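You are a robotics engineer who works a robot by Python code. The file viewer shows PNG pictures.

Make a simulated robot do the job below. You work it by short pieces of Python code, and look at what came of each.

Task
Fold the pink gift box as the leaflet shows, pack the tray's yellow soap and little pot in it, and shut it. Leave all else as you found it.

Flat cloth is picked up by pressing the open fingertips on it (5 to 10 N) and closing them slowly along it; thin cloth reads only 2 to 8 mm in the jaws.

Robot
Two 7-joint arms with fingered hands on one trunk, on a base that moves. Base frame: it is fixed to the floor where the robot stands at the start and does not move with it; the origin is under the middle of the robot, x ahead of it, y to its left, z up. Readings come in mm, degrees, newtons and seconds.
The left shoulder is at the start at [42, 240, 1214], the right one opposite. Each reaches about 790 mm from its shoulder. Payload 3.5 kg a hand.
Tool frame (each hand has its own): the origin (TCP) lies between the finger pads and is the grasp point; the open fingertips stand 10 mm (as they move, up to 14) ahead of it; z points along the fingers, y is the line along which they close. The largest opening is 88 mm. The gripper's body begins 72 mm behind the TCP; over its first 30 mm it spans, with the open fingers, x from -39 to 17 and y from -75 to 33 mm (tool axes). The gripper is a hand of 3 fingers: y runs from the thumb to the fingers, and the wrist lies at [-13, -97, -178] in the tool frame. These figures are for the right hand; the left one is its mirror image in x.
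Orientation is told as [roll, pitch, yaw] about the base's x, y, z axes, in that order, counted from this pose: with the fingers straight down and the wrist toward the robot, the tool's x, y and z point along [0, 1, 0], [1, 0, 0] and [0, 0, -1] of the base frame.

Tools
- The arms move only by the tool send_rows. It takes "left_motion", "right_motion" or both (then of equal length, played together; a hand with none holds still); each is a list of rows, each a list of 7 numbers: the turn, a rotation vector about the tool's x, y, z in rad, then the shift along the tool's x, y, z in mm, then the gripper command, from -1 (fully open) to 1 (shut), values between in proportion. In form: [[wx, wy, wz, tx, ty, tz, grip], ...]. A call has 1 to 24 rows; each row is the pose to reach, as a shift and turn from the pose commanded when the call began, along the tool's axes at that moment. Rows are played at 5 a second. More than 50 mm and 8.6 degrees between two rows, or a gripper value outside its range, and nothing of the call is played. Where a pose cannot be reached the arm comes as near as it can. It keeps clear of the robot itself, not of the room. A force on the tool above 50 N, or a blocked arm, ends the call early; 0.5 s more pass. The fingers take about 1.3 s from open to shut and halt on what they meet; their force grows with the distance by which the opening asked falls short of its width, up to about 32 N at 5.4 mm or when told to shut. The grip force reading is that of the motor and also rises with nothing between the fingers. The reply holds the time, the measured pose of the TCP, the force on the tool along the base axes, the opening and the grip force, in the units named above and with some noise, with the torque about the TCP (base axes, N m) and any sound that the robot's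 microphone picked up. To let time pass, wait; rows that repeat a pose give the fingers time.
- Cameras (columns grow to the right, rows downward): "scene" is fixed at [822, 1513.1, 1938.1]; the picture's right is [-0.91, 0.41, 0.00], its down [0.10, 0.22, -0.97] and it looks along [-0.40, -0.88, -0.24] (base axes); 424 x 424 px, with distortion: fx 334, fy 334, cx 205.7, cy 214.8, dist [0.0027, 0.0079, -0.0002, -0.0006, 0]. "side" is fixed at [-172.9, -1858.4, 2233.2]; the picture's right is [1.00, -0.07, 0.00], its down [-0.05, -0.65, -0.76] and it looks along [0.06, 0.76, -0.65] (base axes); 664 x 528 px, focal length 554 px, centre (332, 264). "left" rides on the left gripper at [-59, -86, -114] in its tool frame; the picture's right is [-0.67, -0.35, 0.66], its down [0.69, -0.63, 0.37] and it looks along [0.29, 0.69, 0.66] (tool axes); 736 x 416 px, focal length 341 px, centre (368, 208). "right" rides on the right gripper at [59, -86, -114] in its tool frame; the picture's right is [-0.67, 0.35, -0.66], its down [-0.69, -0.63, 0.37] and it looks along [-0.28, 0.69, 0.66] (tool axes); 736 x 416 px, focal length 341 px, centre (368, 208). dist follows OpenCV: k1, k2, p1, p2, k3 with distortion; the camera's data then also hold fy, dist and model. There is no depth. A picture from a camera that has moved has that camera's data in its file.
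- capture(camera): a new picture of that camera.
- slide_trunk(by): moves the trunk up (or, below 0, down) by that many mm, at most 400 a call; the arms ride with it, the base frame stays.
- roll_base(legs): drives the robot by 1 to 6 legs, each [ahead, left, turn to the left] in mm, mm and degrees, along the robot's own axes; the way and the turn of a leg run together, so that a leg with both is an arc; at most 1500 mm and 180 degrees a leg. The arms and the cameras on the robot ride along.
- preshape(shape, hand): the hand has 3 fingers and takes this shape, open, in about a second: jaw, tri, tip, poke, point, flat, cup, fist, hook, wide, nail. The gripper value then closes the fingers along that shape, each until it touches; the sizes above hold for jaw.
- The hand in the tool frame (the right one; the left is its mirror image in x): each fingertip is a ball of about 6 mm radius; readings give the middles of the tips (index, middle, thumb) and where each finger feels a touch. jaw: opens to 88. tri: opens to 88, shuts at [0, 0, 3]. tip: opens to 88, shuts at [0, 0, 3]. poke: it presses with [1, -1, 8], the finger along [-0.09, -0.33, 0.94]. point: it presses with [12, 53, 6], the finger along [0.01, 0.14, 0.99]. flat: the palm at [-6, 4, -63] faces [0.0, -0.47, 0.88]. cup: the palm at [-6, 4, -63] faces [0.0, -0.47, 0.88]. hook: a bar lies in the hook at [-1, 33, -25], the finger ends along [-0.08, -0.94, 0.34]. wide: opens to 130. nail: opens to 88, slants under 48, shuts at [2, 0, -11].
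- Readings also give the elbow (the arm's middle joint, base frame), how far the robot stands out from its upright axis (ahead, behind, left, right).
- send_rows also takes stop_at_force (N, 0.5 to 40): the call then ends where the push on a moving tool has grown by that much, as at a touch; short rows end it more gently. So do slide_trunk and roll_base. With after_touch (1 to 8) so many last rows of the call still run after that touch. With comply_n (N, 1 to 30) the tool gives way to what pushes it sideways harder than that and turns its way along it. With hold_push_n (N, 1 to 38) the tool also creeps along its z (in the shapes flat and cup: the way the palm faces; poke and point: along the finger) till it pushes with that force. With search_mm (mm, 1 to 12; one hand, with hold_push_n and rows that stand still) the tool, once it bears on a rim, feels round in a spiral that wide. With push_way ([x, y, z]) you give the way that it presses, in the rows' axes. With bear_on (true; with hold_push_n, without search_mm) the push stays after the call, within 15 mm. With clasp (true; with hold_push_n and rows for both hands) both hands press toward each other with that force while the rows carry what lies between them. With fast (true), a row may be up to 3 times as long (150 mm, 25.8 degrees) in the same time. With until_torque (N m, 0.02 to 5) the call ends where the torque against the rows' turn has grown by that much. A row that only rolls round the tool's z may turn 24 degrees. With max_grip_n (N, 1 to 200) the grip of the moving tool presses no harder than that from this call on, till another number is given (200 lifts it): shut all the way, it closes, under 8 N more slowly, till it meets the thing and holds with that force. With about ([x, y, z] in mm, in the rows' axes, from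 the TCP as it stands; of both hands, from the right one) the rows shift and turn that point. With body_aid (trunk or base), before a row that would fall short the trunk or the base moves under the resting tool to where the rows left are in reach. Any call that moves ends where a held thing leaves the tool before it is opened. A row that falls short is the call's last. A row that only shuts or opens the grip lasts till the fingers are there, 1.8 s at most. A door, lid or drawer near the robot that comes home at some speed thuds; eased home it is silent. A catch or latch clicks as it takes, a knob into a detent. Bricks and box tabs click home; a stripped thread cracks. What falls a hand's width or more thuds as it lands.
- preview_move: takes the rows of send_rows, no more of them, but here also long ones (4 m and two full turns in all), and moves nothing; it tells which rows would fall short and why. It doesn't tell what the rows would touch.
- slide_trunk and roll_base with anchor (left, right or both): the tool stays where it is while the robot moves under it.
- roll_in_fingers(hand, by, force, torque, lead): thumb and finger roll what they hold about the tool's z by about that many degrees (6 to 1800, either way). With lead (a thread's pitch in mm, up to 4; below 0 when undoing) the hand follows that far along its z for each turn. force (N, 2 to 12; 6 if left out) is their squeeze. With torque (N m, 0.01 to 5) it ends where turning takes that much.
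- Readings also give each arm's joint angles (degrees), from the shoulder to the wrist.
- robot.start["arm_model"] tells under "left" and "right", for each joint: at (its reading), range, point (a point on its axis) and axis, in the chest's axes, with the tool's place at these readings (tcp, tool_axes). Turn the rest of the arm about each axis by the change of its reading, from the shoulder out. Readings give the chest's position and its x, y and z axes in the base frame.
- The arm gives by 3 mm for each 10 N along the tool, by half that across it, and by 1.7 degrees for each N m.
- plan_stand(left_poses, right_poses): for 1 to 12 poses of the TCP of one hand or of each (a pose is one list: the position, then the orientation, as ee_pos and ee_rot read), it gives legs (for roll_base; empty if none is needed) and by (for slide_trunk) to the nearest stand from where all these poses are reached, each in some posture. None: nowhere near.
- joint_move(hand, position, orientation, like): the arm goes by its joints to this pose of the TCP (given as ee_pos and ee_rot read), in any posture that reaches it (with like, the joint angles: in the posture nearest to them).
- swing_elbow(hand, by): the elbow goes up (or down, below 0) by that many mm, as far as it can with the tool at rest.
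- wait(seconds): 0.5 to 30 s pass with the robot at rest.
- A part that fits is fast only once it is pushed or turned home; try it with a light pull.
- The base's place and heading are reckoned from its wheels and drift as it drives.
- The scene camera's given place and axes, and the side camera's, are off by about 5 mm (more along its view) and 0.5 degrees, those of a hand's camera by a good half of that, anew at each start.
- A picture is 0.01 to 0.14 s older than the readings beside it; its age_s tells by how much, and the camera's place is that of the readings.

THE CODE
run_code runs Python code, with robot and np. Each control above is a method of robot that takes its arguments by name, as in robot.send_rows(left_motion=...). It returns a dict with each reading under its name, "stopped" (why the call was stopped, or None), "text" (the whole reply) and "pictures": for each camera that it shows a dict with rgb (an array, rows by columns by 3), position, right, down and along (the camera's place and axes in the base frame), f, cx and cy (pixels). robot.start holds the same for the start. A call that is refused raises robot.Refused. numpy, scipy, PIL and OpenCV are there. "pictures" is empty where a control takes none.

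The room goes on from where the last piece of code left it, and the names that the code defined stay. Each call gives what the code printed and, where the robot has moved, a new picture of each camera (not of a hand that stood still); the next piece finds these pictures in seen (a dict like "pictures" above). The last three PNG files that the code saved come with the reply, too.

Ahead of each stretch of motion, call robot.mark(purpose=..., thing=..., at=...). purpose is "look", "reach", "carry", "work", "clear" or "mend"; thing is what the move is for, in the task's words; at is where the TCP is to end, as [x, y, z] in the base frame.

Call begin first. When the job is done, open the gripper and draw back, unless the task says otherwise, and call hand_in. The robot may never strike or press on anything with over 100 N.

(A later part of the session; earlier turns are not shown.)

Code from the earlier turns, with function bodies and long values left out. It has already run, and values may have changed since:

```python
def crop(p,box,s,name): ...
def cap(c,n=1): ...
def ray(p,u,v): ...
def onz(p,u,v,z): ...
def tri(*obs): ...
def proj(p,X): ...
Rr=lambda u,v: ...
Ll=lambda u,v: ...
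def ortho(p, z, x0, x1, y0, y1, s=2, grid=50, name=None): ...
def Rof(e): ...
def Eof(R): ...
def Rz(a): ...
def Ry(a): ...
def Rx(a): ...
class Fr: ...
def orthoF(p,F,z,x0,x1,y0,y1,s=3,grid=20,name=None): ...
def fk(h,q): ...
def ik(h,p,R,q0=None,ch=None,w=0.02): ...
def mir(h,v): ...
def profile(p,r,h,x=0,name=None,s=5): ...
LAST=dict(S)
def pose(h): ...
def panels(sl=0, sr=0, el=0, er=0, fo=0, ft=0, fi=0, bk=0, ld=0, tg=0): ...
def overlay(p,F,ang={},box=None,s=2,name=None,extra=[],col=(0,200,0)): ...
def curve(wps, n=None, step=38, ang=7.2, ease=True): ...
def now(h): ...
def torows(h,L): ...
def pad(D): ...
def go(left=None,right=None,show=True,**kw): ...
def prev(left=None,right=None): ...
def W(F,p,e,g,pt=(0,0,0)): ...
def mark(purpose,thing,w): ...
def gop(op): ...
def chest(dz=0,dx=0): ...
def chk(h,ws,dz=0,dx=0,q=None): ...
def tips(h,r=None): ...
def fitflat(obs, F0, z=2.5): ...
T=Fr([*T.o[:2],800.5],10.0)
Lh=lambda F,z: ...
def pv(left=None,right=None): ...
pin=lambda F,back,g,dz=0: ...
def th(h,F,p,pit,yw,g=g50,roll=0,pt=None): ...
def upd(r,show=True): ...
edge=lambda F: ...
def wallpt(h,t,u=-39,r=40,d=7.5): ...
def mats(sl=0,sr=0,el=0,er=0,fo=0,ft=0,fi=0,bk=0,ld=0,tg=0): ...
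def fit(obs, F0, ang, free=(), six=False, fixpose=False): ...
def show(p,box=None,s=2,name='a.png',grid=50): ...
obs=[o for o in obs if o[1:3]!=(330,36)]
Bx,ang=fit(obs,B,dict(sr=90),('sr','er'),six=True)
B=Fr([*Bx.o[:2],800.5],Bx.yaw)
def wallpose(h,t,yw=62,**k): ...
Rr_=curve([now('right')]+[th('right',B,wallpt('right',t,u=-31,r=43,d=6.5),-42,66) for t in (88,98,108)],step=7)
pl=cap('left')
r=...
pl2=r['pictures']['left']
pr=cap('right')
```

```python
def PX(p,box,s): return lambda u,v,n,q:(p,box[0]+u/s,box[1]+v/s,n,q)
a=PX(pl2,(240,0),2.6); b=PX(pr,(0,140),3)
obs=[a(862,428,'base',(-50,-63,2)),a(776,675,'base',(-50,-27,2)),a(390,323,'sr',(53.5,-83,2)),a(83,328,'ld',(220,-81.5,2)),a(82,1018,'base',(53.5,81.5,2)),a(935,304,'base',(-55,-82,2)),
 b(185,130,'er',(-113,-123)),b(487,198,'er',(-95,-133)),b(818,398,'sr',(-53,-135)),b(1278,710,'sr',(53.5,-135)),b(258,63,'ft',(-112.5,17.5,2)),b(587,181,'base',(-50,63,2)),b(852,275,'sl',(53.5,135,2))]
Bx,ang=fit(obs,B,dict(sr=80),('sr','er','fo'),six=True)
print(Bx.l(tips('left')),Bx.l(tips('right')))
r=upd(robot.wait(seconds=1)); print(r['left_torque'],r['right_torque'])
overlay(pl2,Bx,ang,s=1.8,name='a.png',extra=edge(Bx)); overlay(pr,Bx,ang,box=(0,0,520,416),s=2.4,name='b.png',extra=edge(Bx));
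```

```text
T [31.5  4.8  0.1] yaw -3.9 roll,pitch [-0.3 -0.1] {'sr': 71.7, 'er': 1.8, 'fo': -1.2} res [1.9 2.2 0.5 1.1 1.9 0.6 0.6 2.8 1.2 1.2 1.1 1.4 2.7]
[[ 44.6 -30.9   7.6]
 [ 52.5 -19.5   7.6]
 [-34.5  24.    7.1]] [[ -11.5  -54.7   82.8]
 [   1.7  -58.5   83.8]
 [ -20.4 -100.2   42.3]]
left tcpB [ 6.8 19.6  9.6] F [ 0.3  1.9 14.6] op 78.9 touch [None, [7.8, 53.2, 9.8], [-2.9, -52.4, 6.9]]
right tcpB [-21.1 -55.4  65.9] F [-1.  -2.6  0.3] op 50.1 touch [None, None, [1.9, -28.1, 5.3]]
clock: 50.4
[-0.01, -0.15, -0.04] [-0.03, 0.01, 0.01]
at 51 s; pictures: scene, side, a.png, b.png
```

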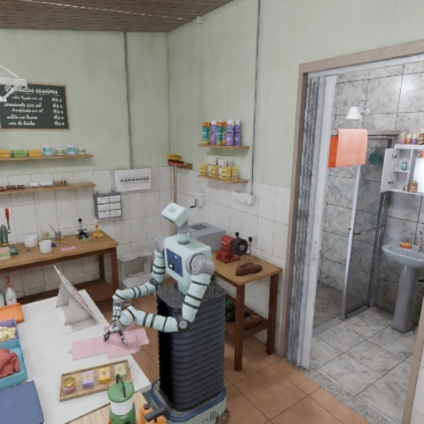

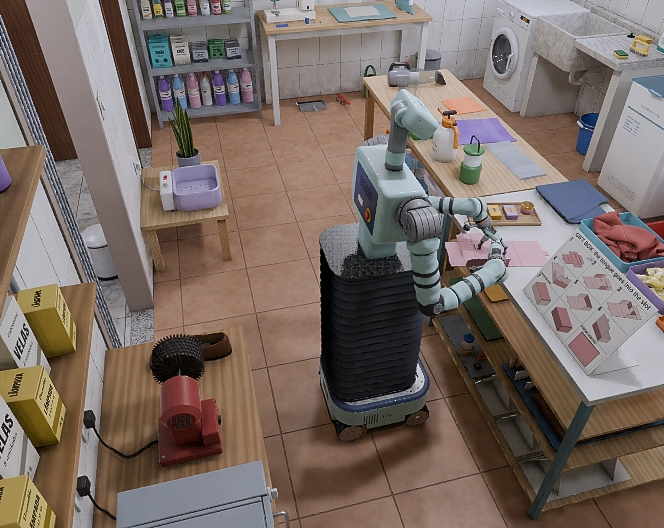

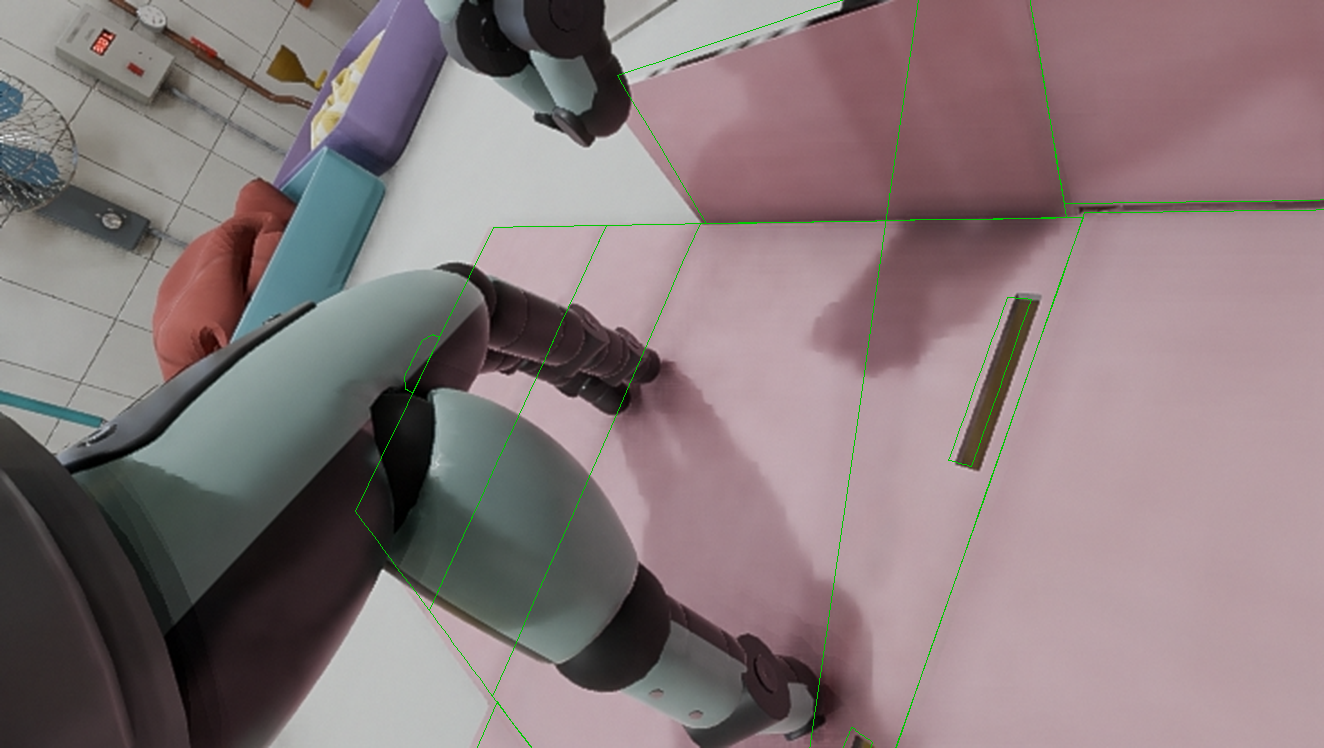

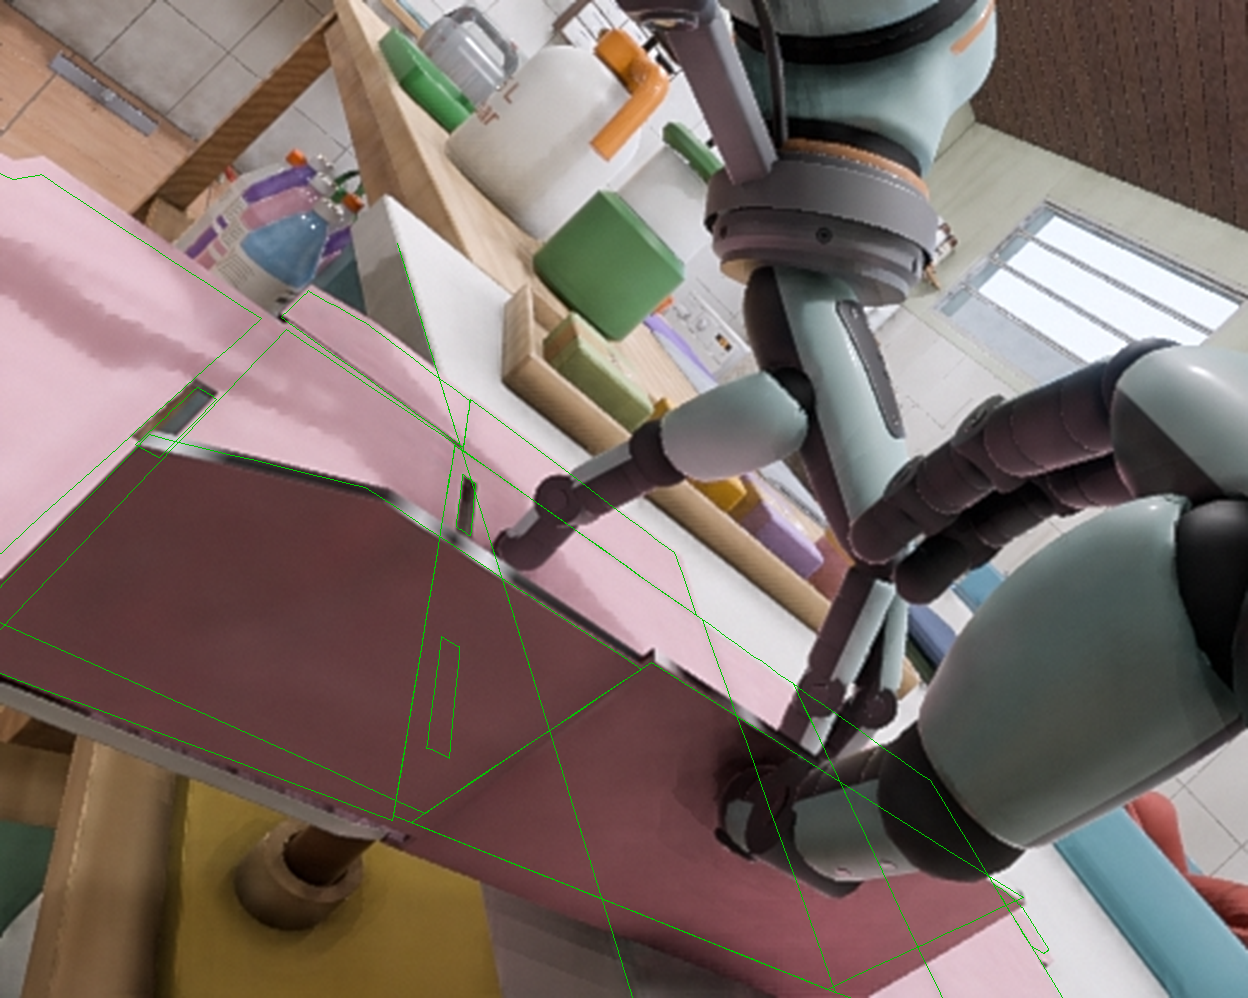

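```python
B=Fr([*Bx.o[:2],800.5],Bx.yaw)
Rr_=curve([now('right')]+[th('right',B,wallpt('right',t,u=-20,r=43,d=7),pit,70) for t,pit in ((58,-46),(44,-52))],step=9)
mark('mend','right side wall of the gift box',Rr_[-1]); go(right=Rr_+[Rr_[-1]]); print(B.l(tips('right')))
pl=cap('left'); pr=cap('right'); overlay(pl,B,dict(sr=50),s=1.8,name='a.png'); overlay(pr,B,dict(sr=50),box=(0,0,520,416),s=2.4,name='b.png');
```

```text
left tcpB [ 5.8 -1.6  9.6] F [-1.2  2.  15.2] op 78.9 touch [None, [8.6, 53.2, 8.8], [-3.7, -52.1, 6.7]]
right tcpB [ -13.3 -100.7   51.6] F [-0.3  0.1  0.7] op 49.2 touch None
clock: 52.9
[[ -10.9  -78.9   72.5]
 [   2.   -83.6   73.6]
 [ -19.5 -116.1   25.7]]
at 53 s; pictures: scene, right, side, a.png, b.png
```

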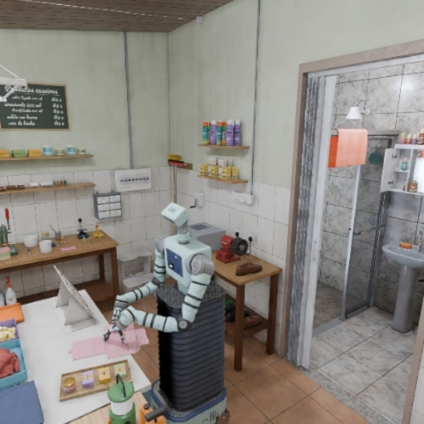

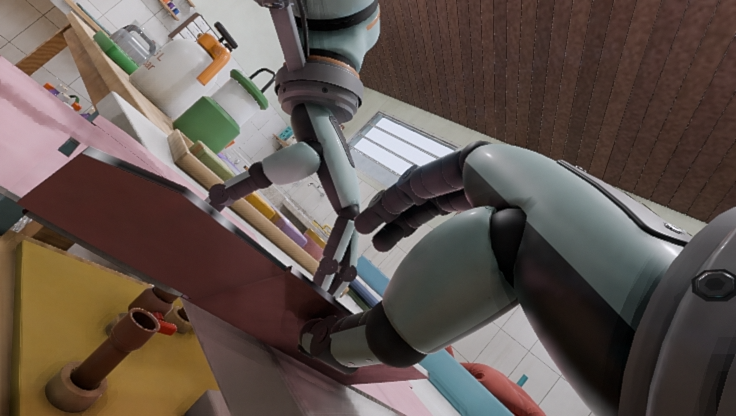

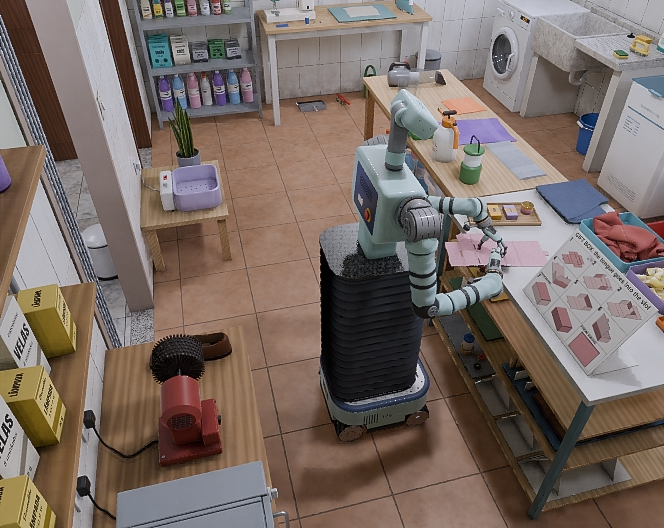

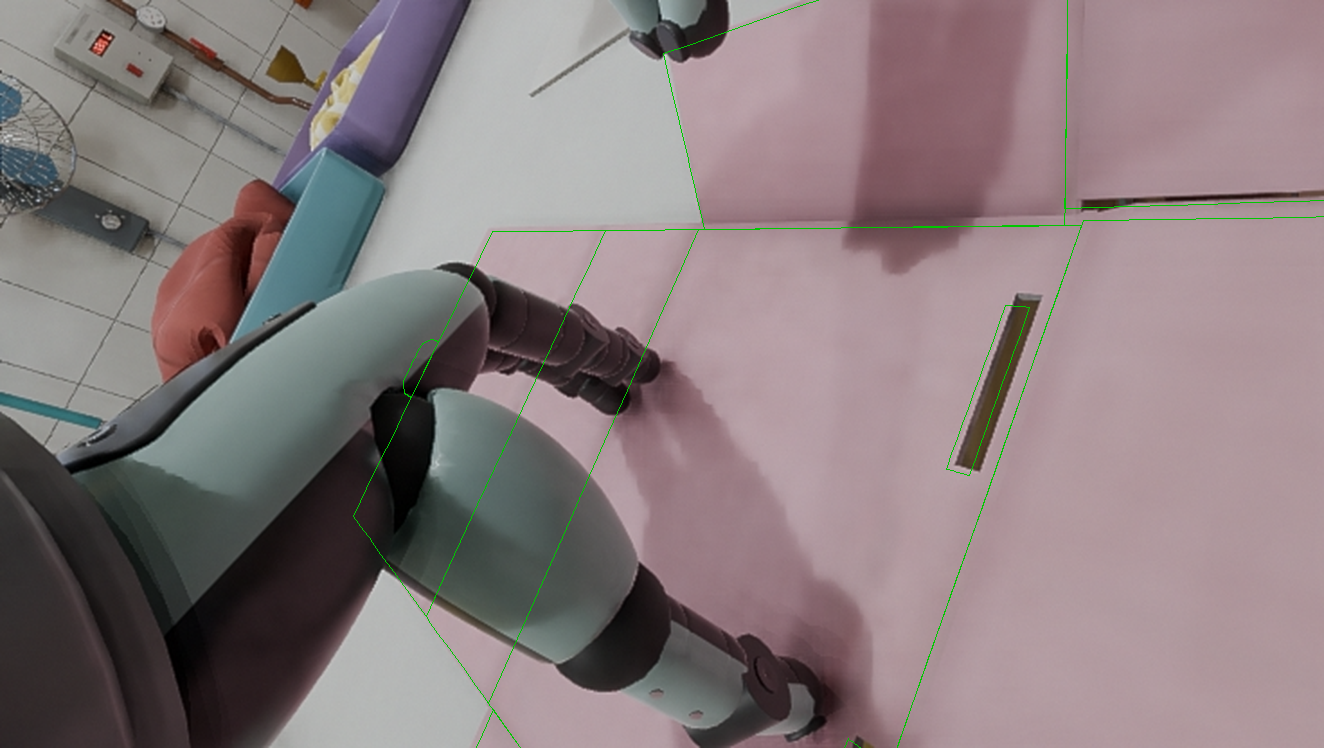

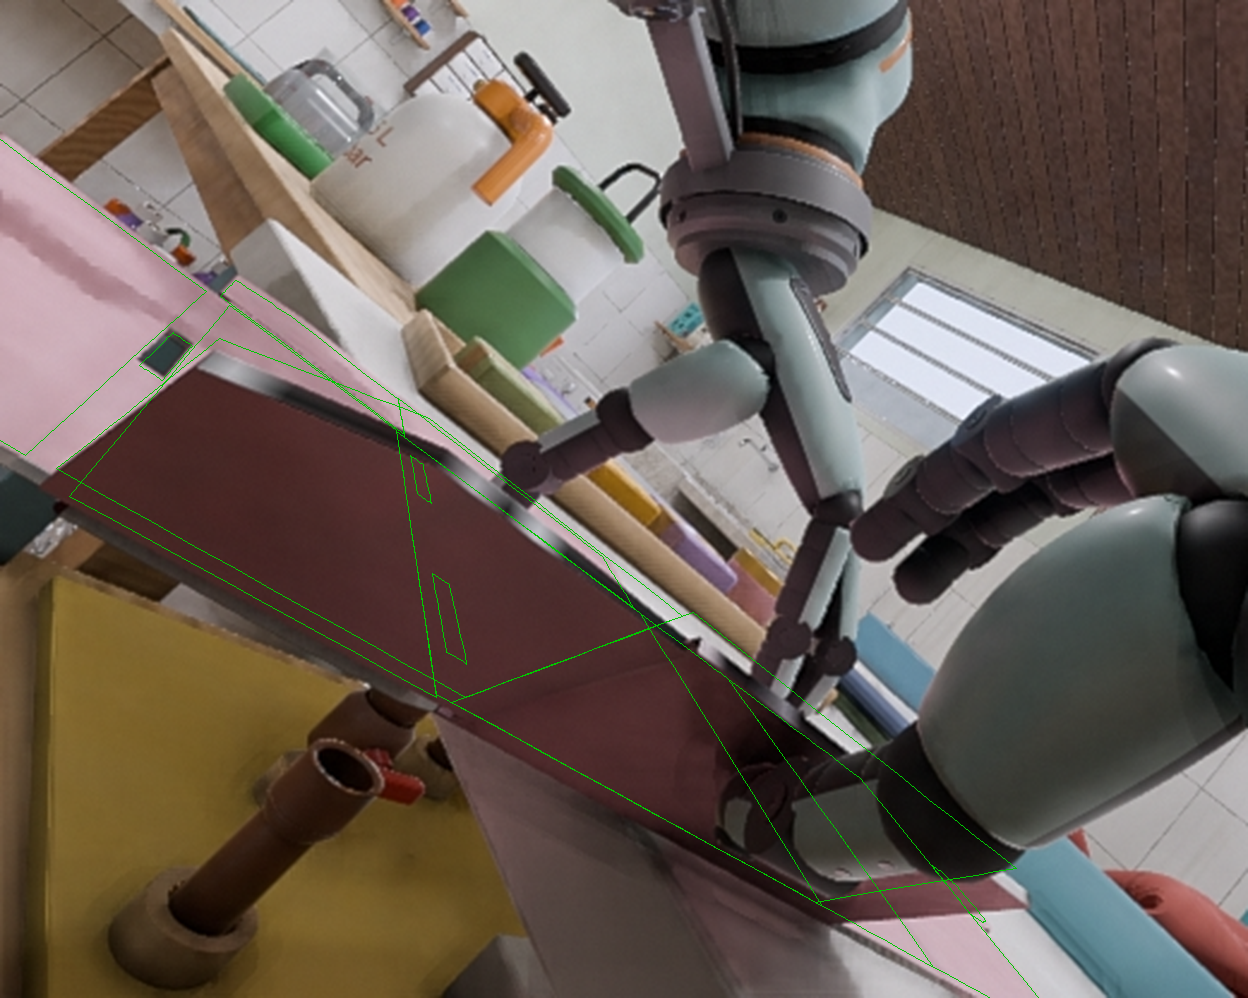

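```python
B=Fr(B.w([-0.5,-1,0]),B.yaw)
def tipsT(h,op):
    s=(op+12.3)/2; t=np.array([[4.7,s-0.7,2.7],[-9.1,s+0.4,3.8],[0.5,-s,2.2]]); return np.array([mir(h,x) for x in t])
def tipsB(F,h,w,op=None):
    op=(1-w[2])*44 if op is None else op
    return F.l(w[0]+tipsT(h,op)@w[1].T)
def ruler(h,F,dz=0,dv=0,op=56,u=9,yw=5,roll=45):
    s=-1 if h=='left' else 1   # left hand serves the right crease
    w=W(F,(u,0,0),(s*roll,-4.5,-s*yw),gop(op)); t=tipsB(F,h,w)
    sh=np.array([0,s*(73.5-dv)-t[0,1],8.3+dz-t[1,2]])
    return (w[0]+F.R@sh,w[1],w[2])
print(tipsB(B,'left',ruler('left',B)))
p,R=pose('left')
Lr=curve([now('left'),(p+[0,0,9],R,-1),ruler('left',B,10,12),ruler('left',B,3,0)])
s=pv(left=Lr); print(s); chk('left',[ruler('left',B),ruler('left',Fr(T.w([28,-8,0]),10))])
if 'short' not in s:
    mark('reach','right side wall of the gift box',Lr[-1]); go(left=Lr); print(B.l(tips('left')))
    pl=cap('left'); pr=cap('right'); overlay(pl,B,dict(sr=47),s=1.8,name='a.png'); overlay(pr,B,dict(sr=47),box=(0,0,520,416),s=2.4,name='b.png');
```

```text
[[ 42.6 -73.5  18.7]
 [ 43.7 -64.4   8.3]
 [-24.7 -76.   10.8]]
10 rows: every row is in reach
l err 0.0 [ 15.  -2. -19.  85.  48. -52.  30.] elbow [-325.  197.  122.] wr [-61.  82. 123.]
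l err 0.0 [ 11. -14. -14.  86.  25. -47.  38.] elbow [-352.  139.  126.] wr [-80.  46. 123.]
left tcpB [  9.4 -69.8  16.5] F [-2.2  1.8  5.9] op 54.5 touch [None, [12.1, 32.0, 9.2], None]
right tcpB [-12.8 -99.7  51.7] F [ 0.7 -0.2  0. ] op 49.8 touch [None, None, [1.1, -26.6, 3.1]]
clock: 57.8
[[ 46.1 -73.5  20.4]
 [ 42.2 -62.9  10.6]
 [-23.3 -74.6  12.7]]
at 58 s; pictures: scene, left, side, a.png, b.png
```

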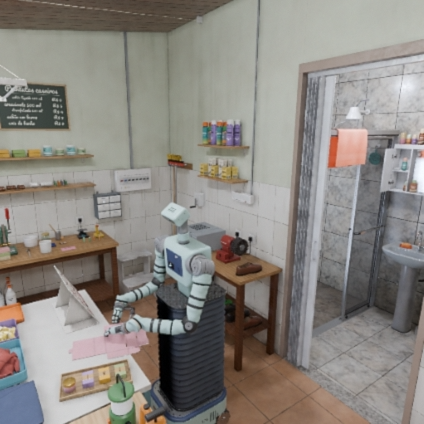

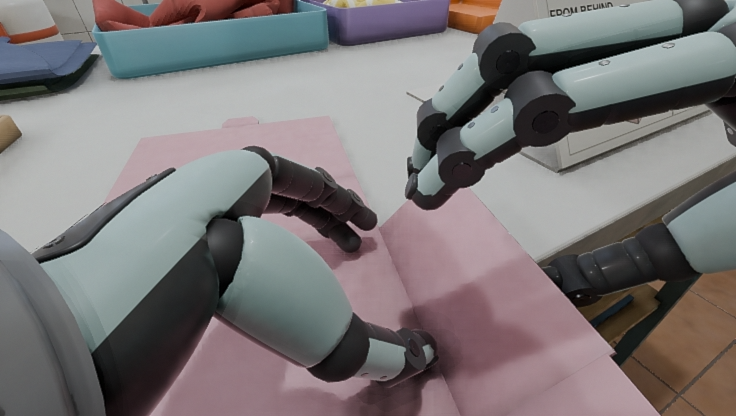

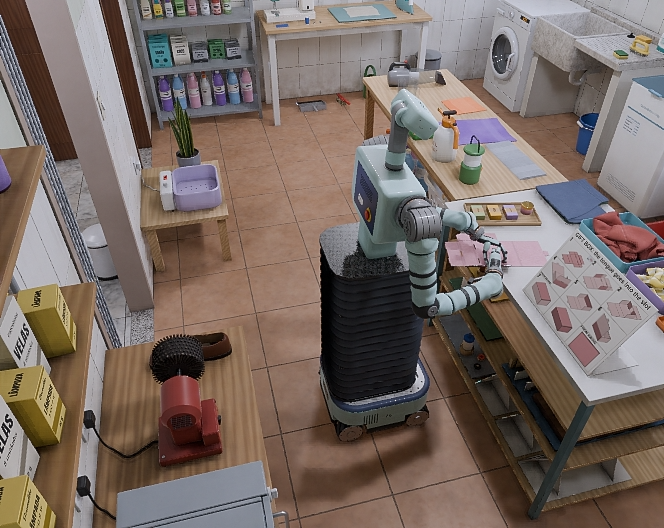

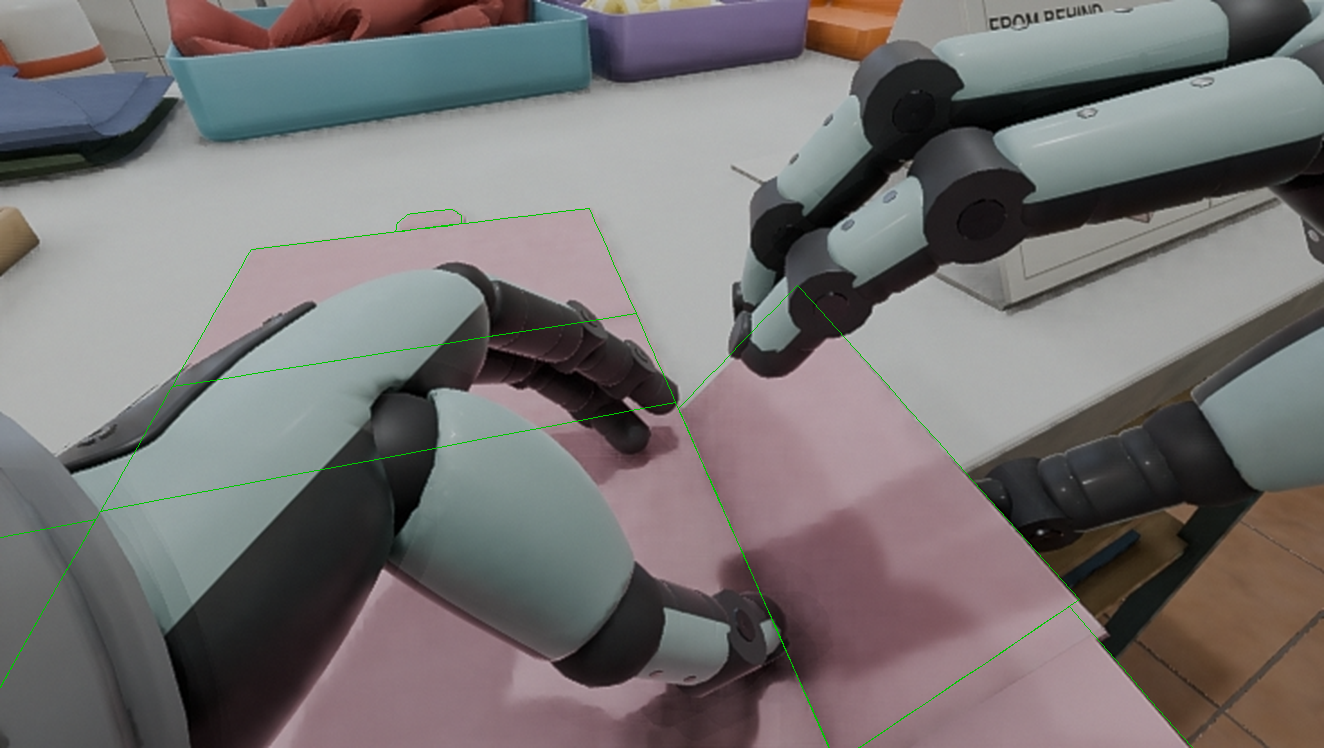

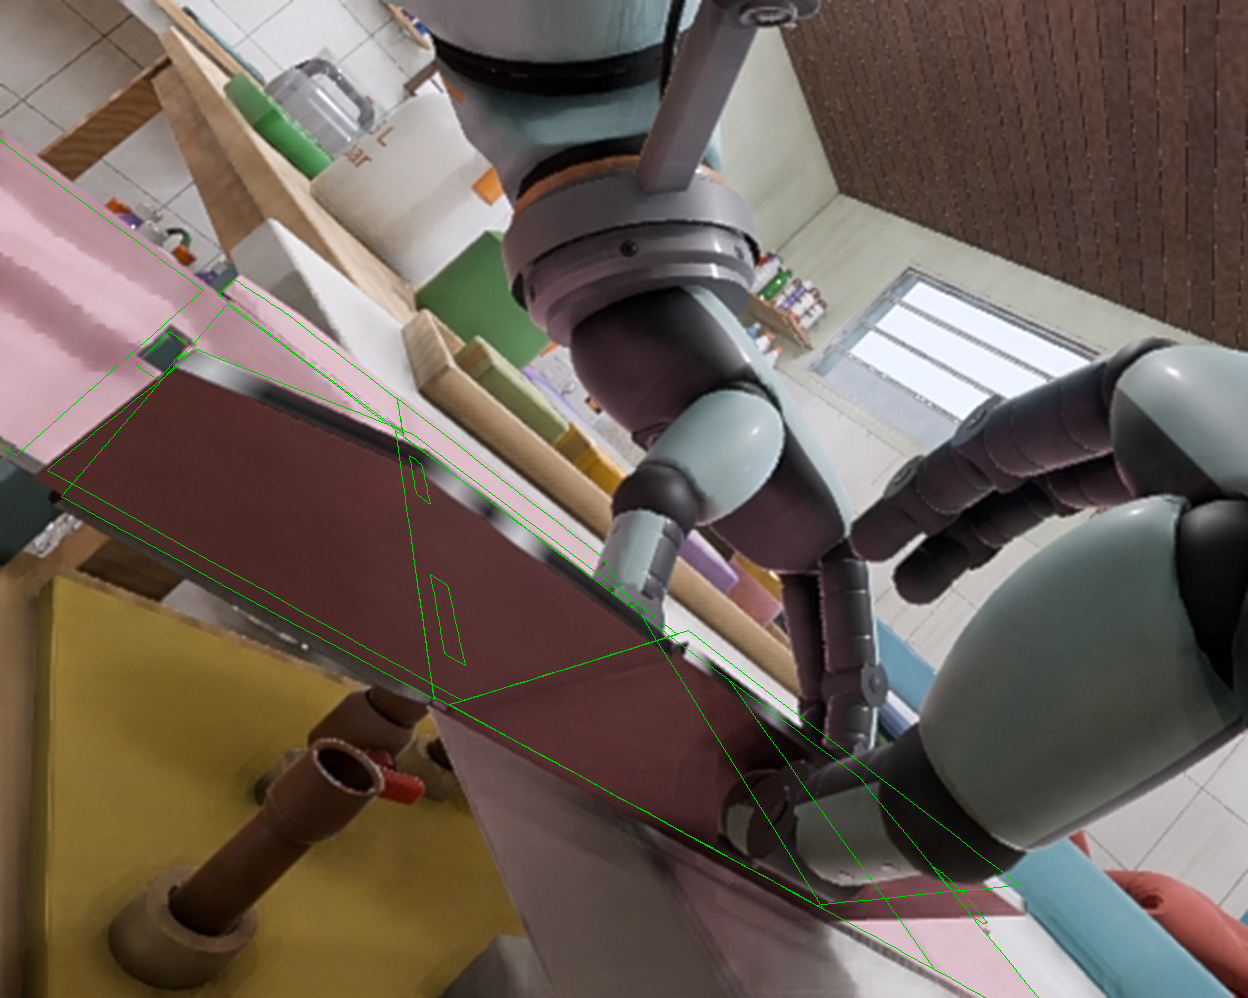

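```python
def thumb(h,F,p,pit,yw,op,roll=0): return th(h,F,p,pit,yw,gop(op),roll,pt=(0.5,-(op+12.3)/2,2.3))
wps=[now('right')]+[thumb('right',B,wallpt('right',t,u=u,r=44,d=7),pit,70,op) for t,u,pit,op in ((58,-14,-56,42),(74,-8,-61,34),(88,-3,-65,26),(98,0,-66,24))]
Rr_=curve(wps,step=8)
s=pv(right=Rr_); print(s)
if 'short' not in s:
    mark('work','right side wall of the gift box',Rr_[-1]); go(right=Rr_+[Rr_[-1]],stop_at_force=9); print(B.l(tips('right')),B.l(tips('left')))
    pl=cap('left'); pr=cap('right'); overlay(pl,B,dict(sr=98),s=1.8,name='a.png'); overlay(pr,B,dict(sr=98),box=(0,0,520,416),s=2.4,name='b.png');
```

```text
6 rows: every row is in reach
left tcpB [  7.7 -69.9  16.1] F [-3.   0.3  8.1] op 54.9 touch [None, [12.0, 33.8, 10.2], None]
right tcpB [  2.4 -78.7  62.9] F [-0.6  0.2  0.5] op 23.7 touch None
clock: 60.6
[[  1.6 -67.5  78.2]
 [ 14.  -72.1  77.2]
 [  0.8 -83.5  44.1]] [[ 41.8 -72.2  20.5]
 [ 42.3 -63.   10. ]
 [-26.7 -74.5  12. ]]
at 61 s; pictures: scene, right, side, a.png, b.png
```

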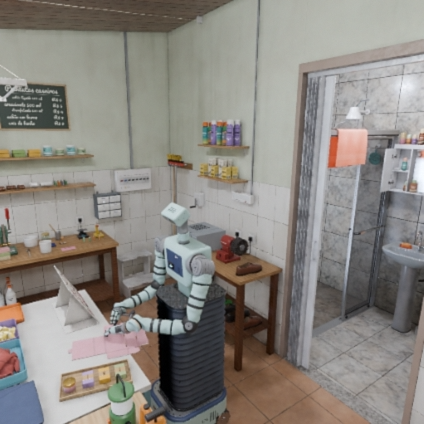

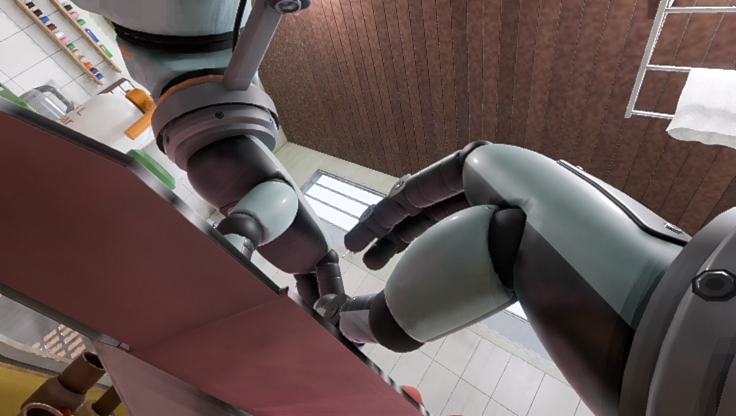

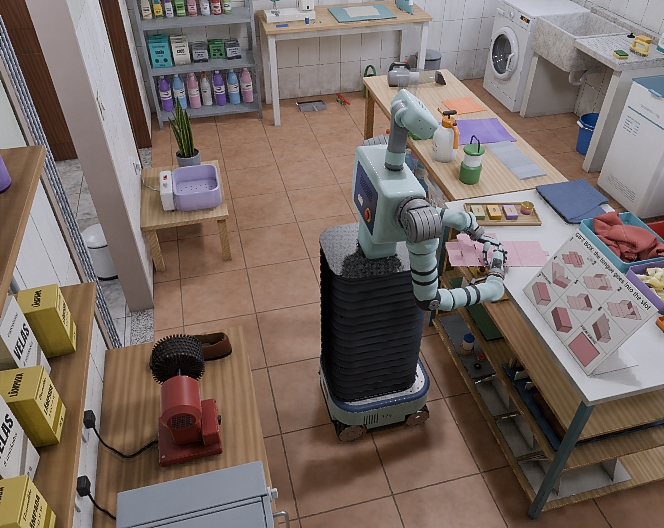

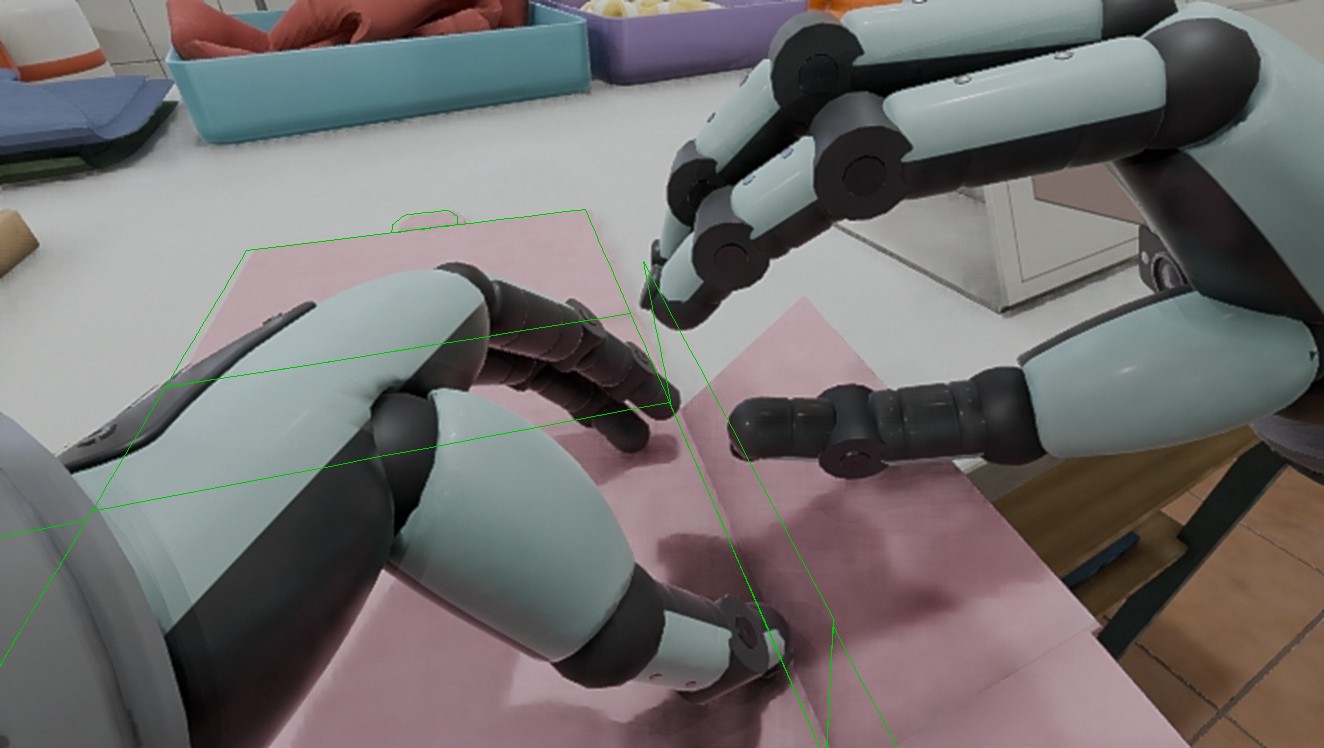

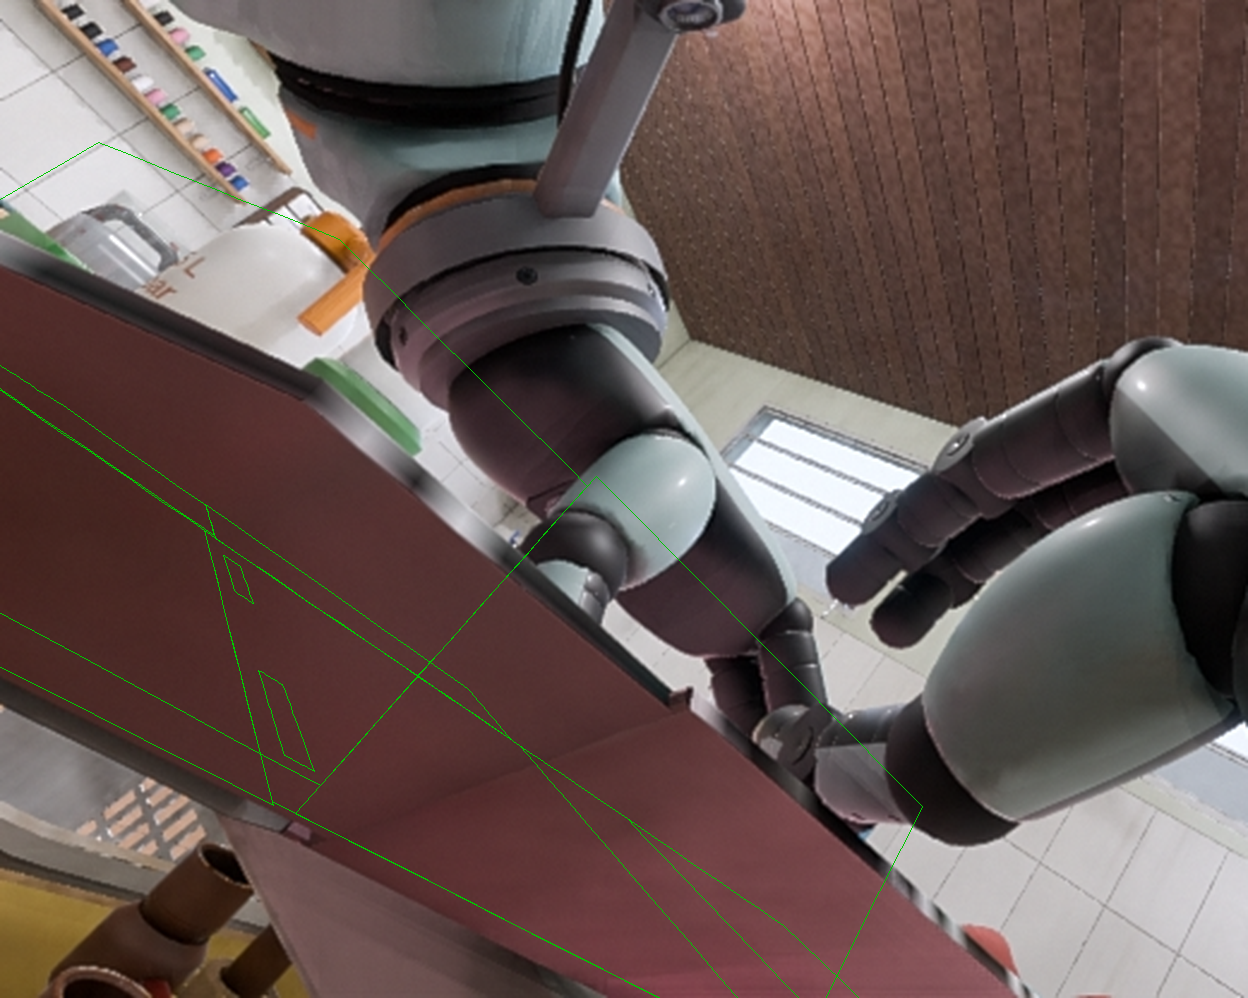

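```python
pl=cap('left',2); pr=cap('right',2)
show(pl,(340,100,736,416),3.2,'a.png'); show(pr,(200,220,480,416),4.5,'b.png')
a=PX(pl,(0,0),1.8); b=PX(pr,(0,0),2.4)
obs=[a(805,296,'sr',(53.5,-135,2)),a(683,412,'sr',(53.5,-82,2)),a(1100,631,'sr',(-53,-135,2)),a(252,251,'ld',(220,81.5,2)),a(591,209,'ld',(220,-81.5,2)),
  b(308,385,'er',(-95,-133)),b(688,692,'sr',(-53,-135)),b(300,830,'base',(-54.5,-83))]
Bx,ang=fit(obs,B,dict(sr=45),('sr',))
print(Bx.l(tips('right')))
```

```text
T [29.   0.8  0. ] yaw -3.7 roll,pitch [0. 0.] {'sr': 40.7} res [2.1 2.8 5.1 1.  1.1 5.  0.8 1.7]
[[  2.2 -64.   78.2]
 [ 14.6 -68.7  77.2]
 [  1.4 -80.1  44.1]]
at 61 s; pictures: a.png, b.png
```

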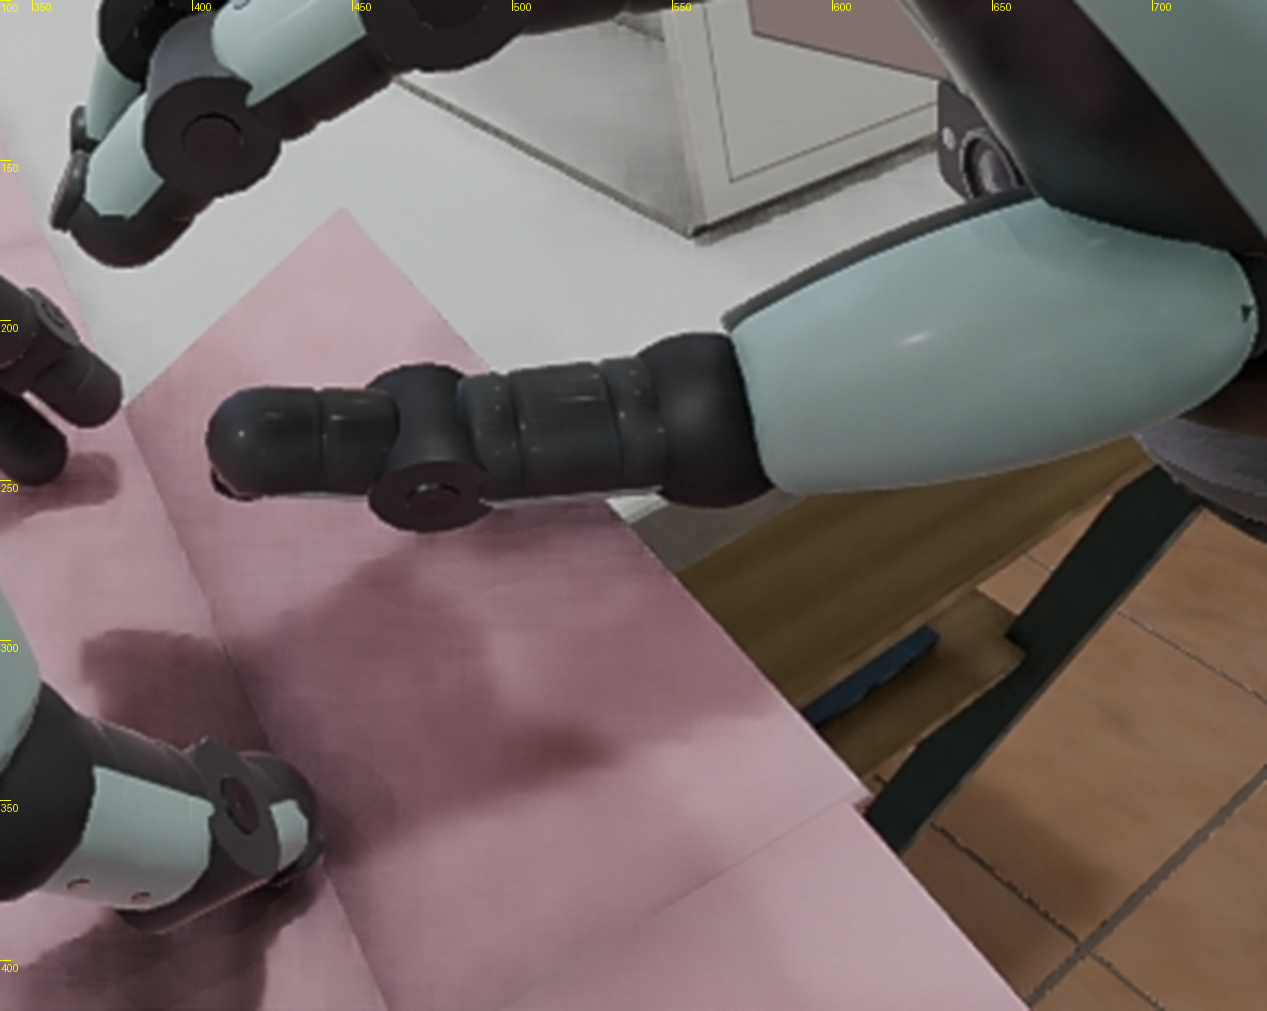

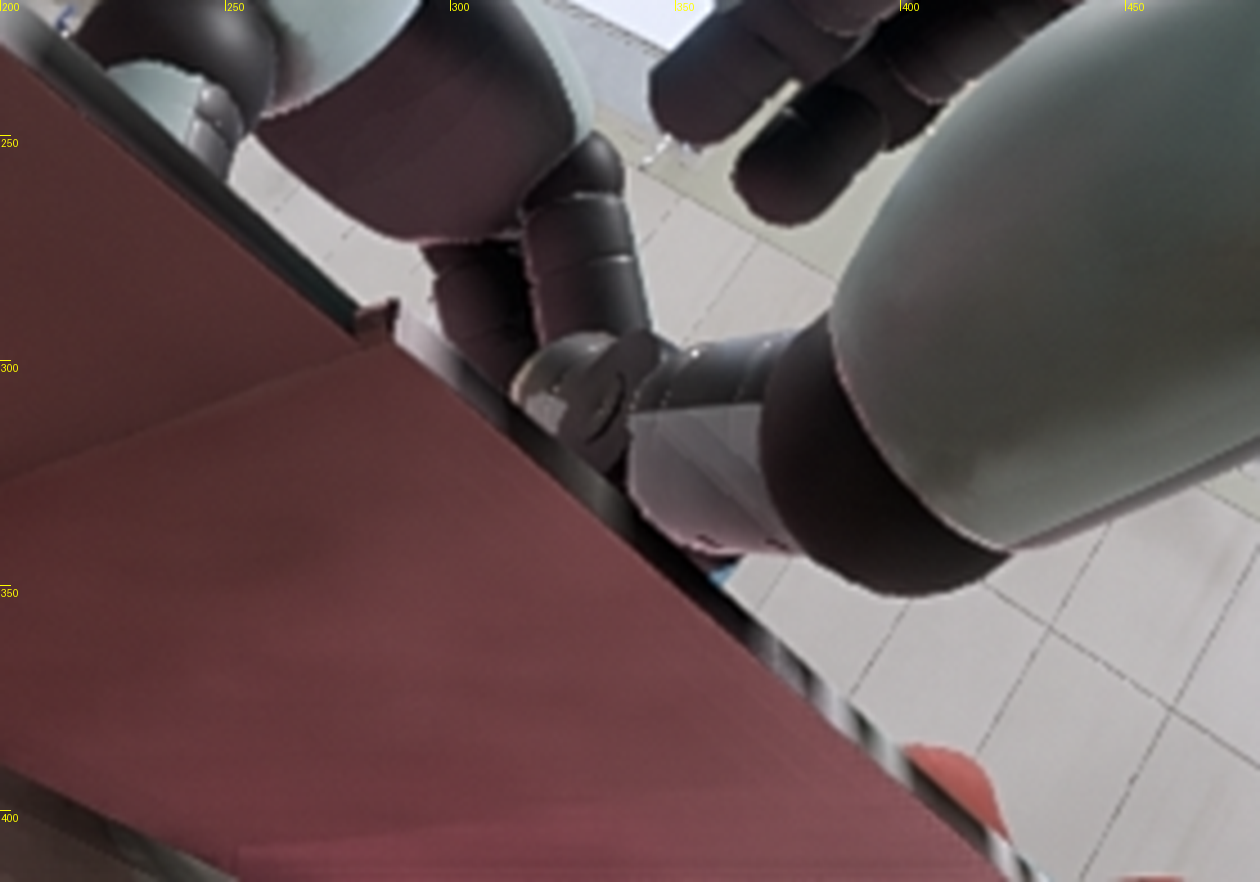

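```python
B=Fr(B.w([0,-2,0]),B.yaw)
FT=(-2,6,3)
def fing(h,F,p,pit,yw,g=0.9,roll=0): return th(h,F,p,pit,yw,g,roll,pt=FT)
p,R=pose('right')
wps=[now('right'),(p+B.R@[-8,-35,8],R,0.6),fing('right',B,(-14,-140,52),-56,80),fing('right',B,(-14,-137,30),-54,85),fing('right',B,(-14,-126,27),-54,85)]
Rr_=curve(wps,step=18)
s=pv(right=Rr_); print(s)
if 'short' not in s:
    mark('mend','right side wall of the gift box',Rr_[-1]); go(right=Rr_); print(B.l(tips('right')),B.l(tips('left')),LAST['right_fingertips'])
    pl=cap('left'); pr=cap('right'); overlay(pl,B,dict(sr=41),s=1.8,name='a.png'); overlay(pr,B,dict(sr=41),box=(0,0,520,416),s=2.4,name='b.png');
```

```text
8 rows: every row is in reach
left tcpB [  8.1 -68.2  15.9] F [-2.9  0.2  8.1] op 55.6 touch [None, [13.0, 34.8, 10.3], None]
right tcpB [ -15.7 -131.4   24. ] F [ 1.1 -1.   0.4] op 5.9 touch [None, [-9.6, 17.9, 3.7], None]
clock: 62.9
[[ -19.7 -123.7   28.4]
 [  -5.7 -126.1   27.7]
 [ -16.  -134.8   15.6]] [[ 42.2 -70.6  20.3]
 [ 42.8 -60.4  10.4]
 [-26.3 -72.8  11.8]] [[4.6, 7.8, 3.4], [-9.5, 6.6, 2.9], [0.0, -8.8, 2.1]]
at 63 s; pictures: scene, right, side, a.png, b.png
```

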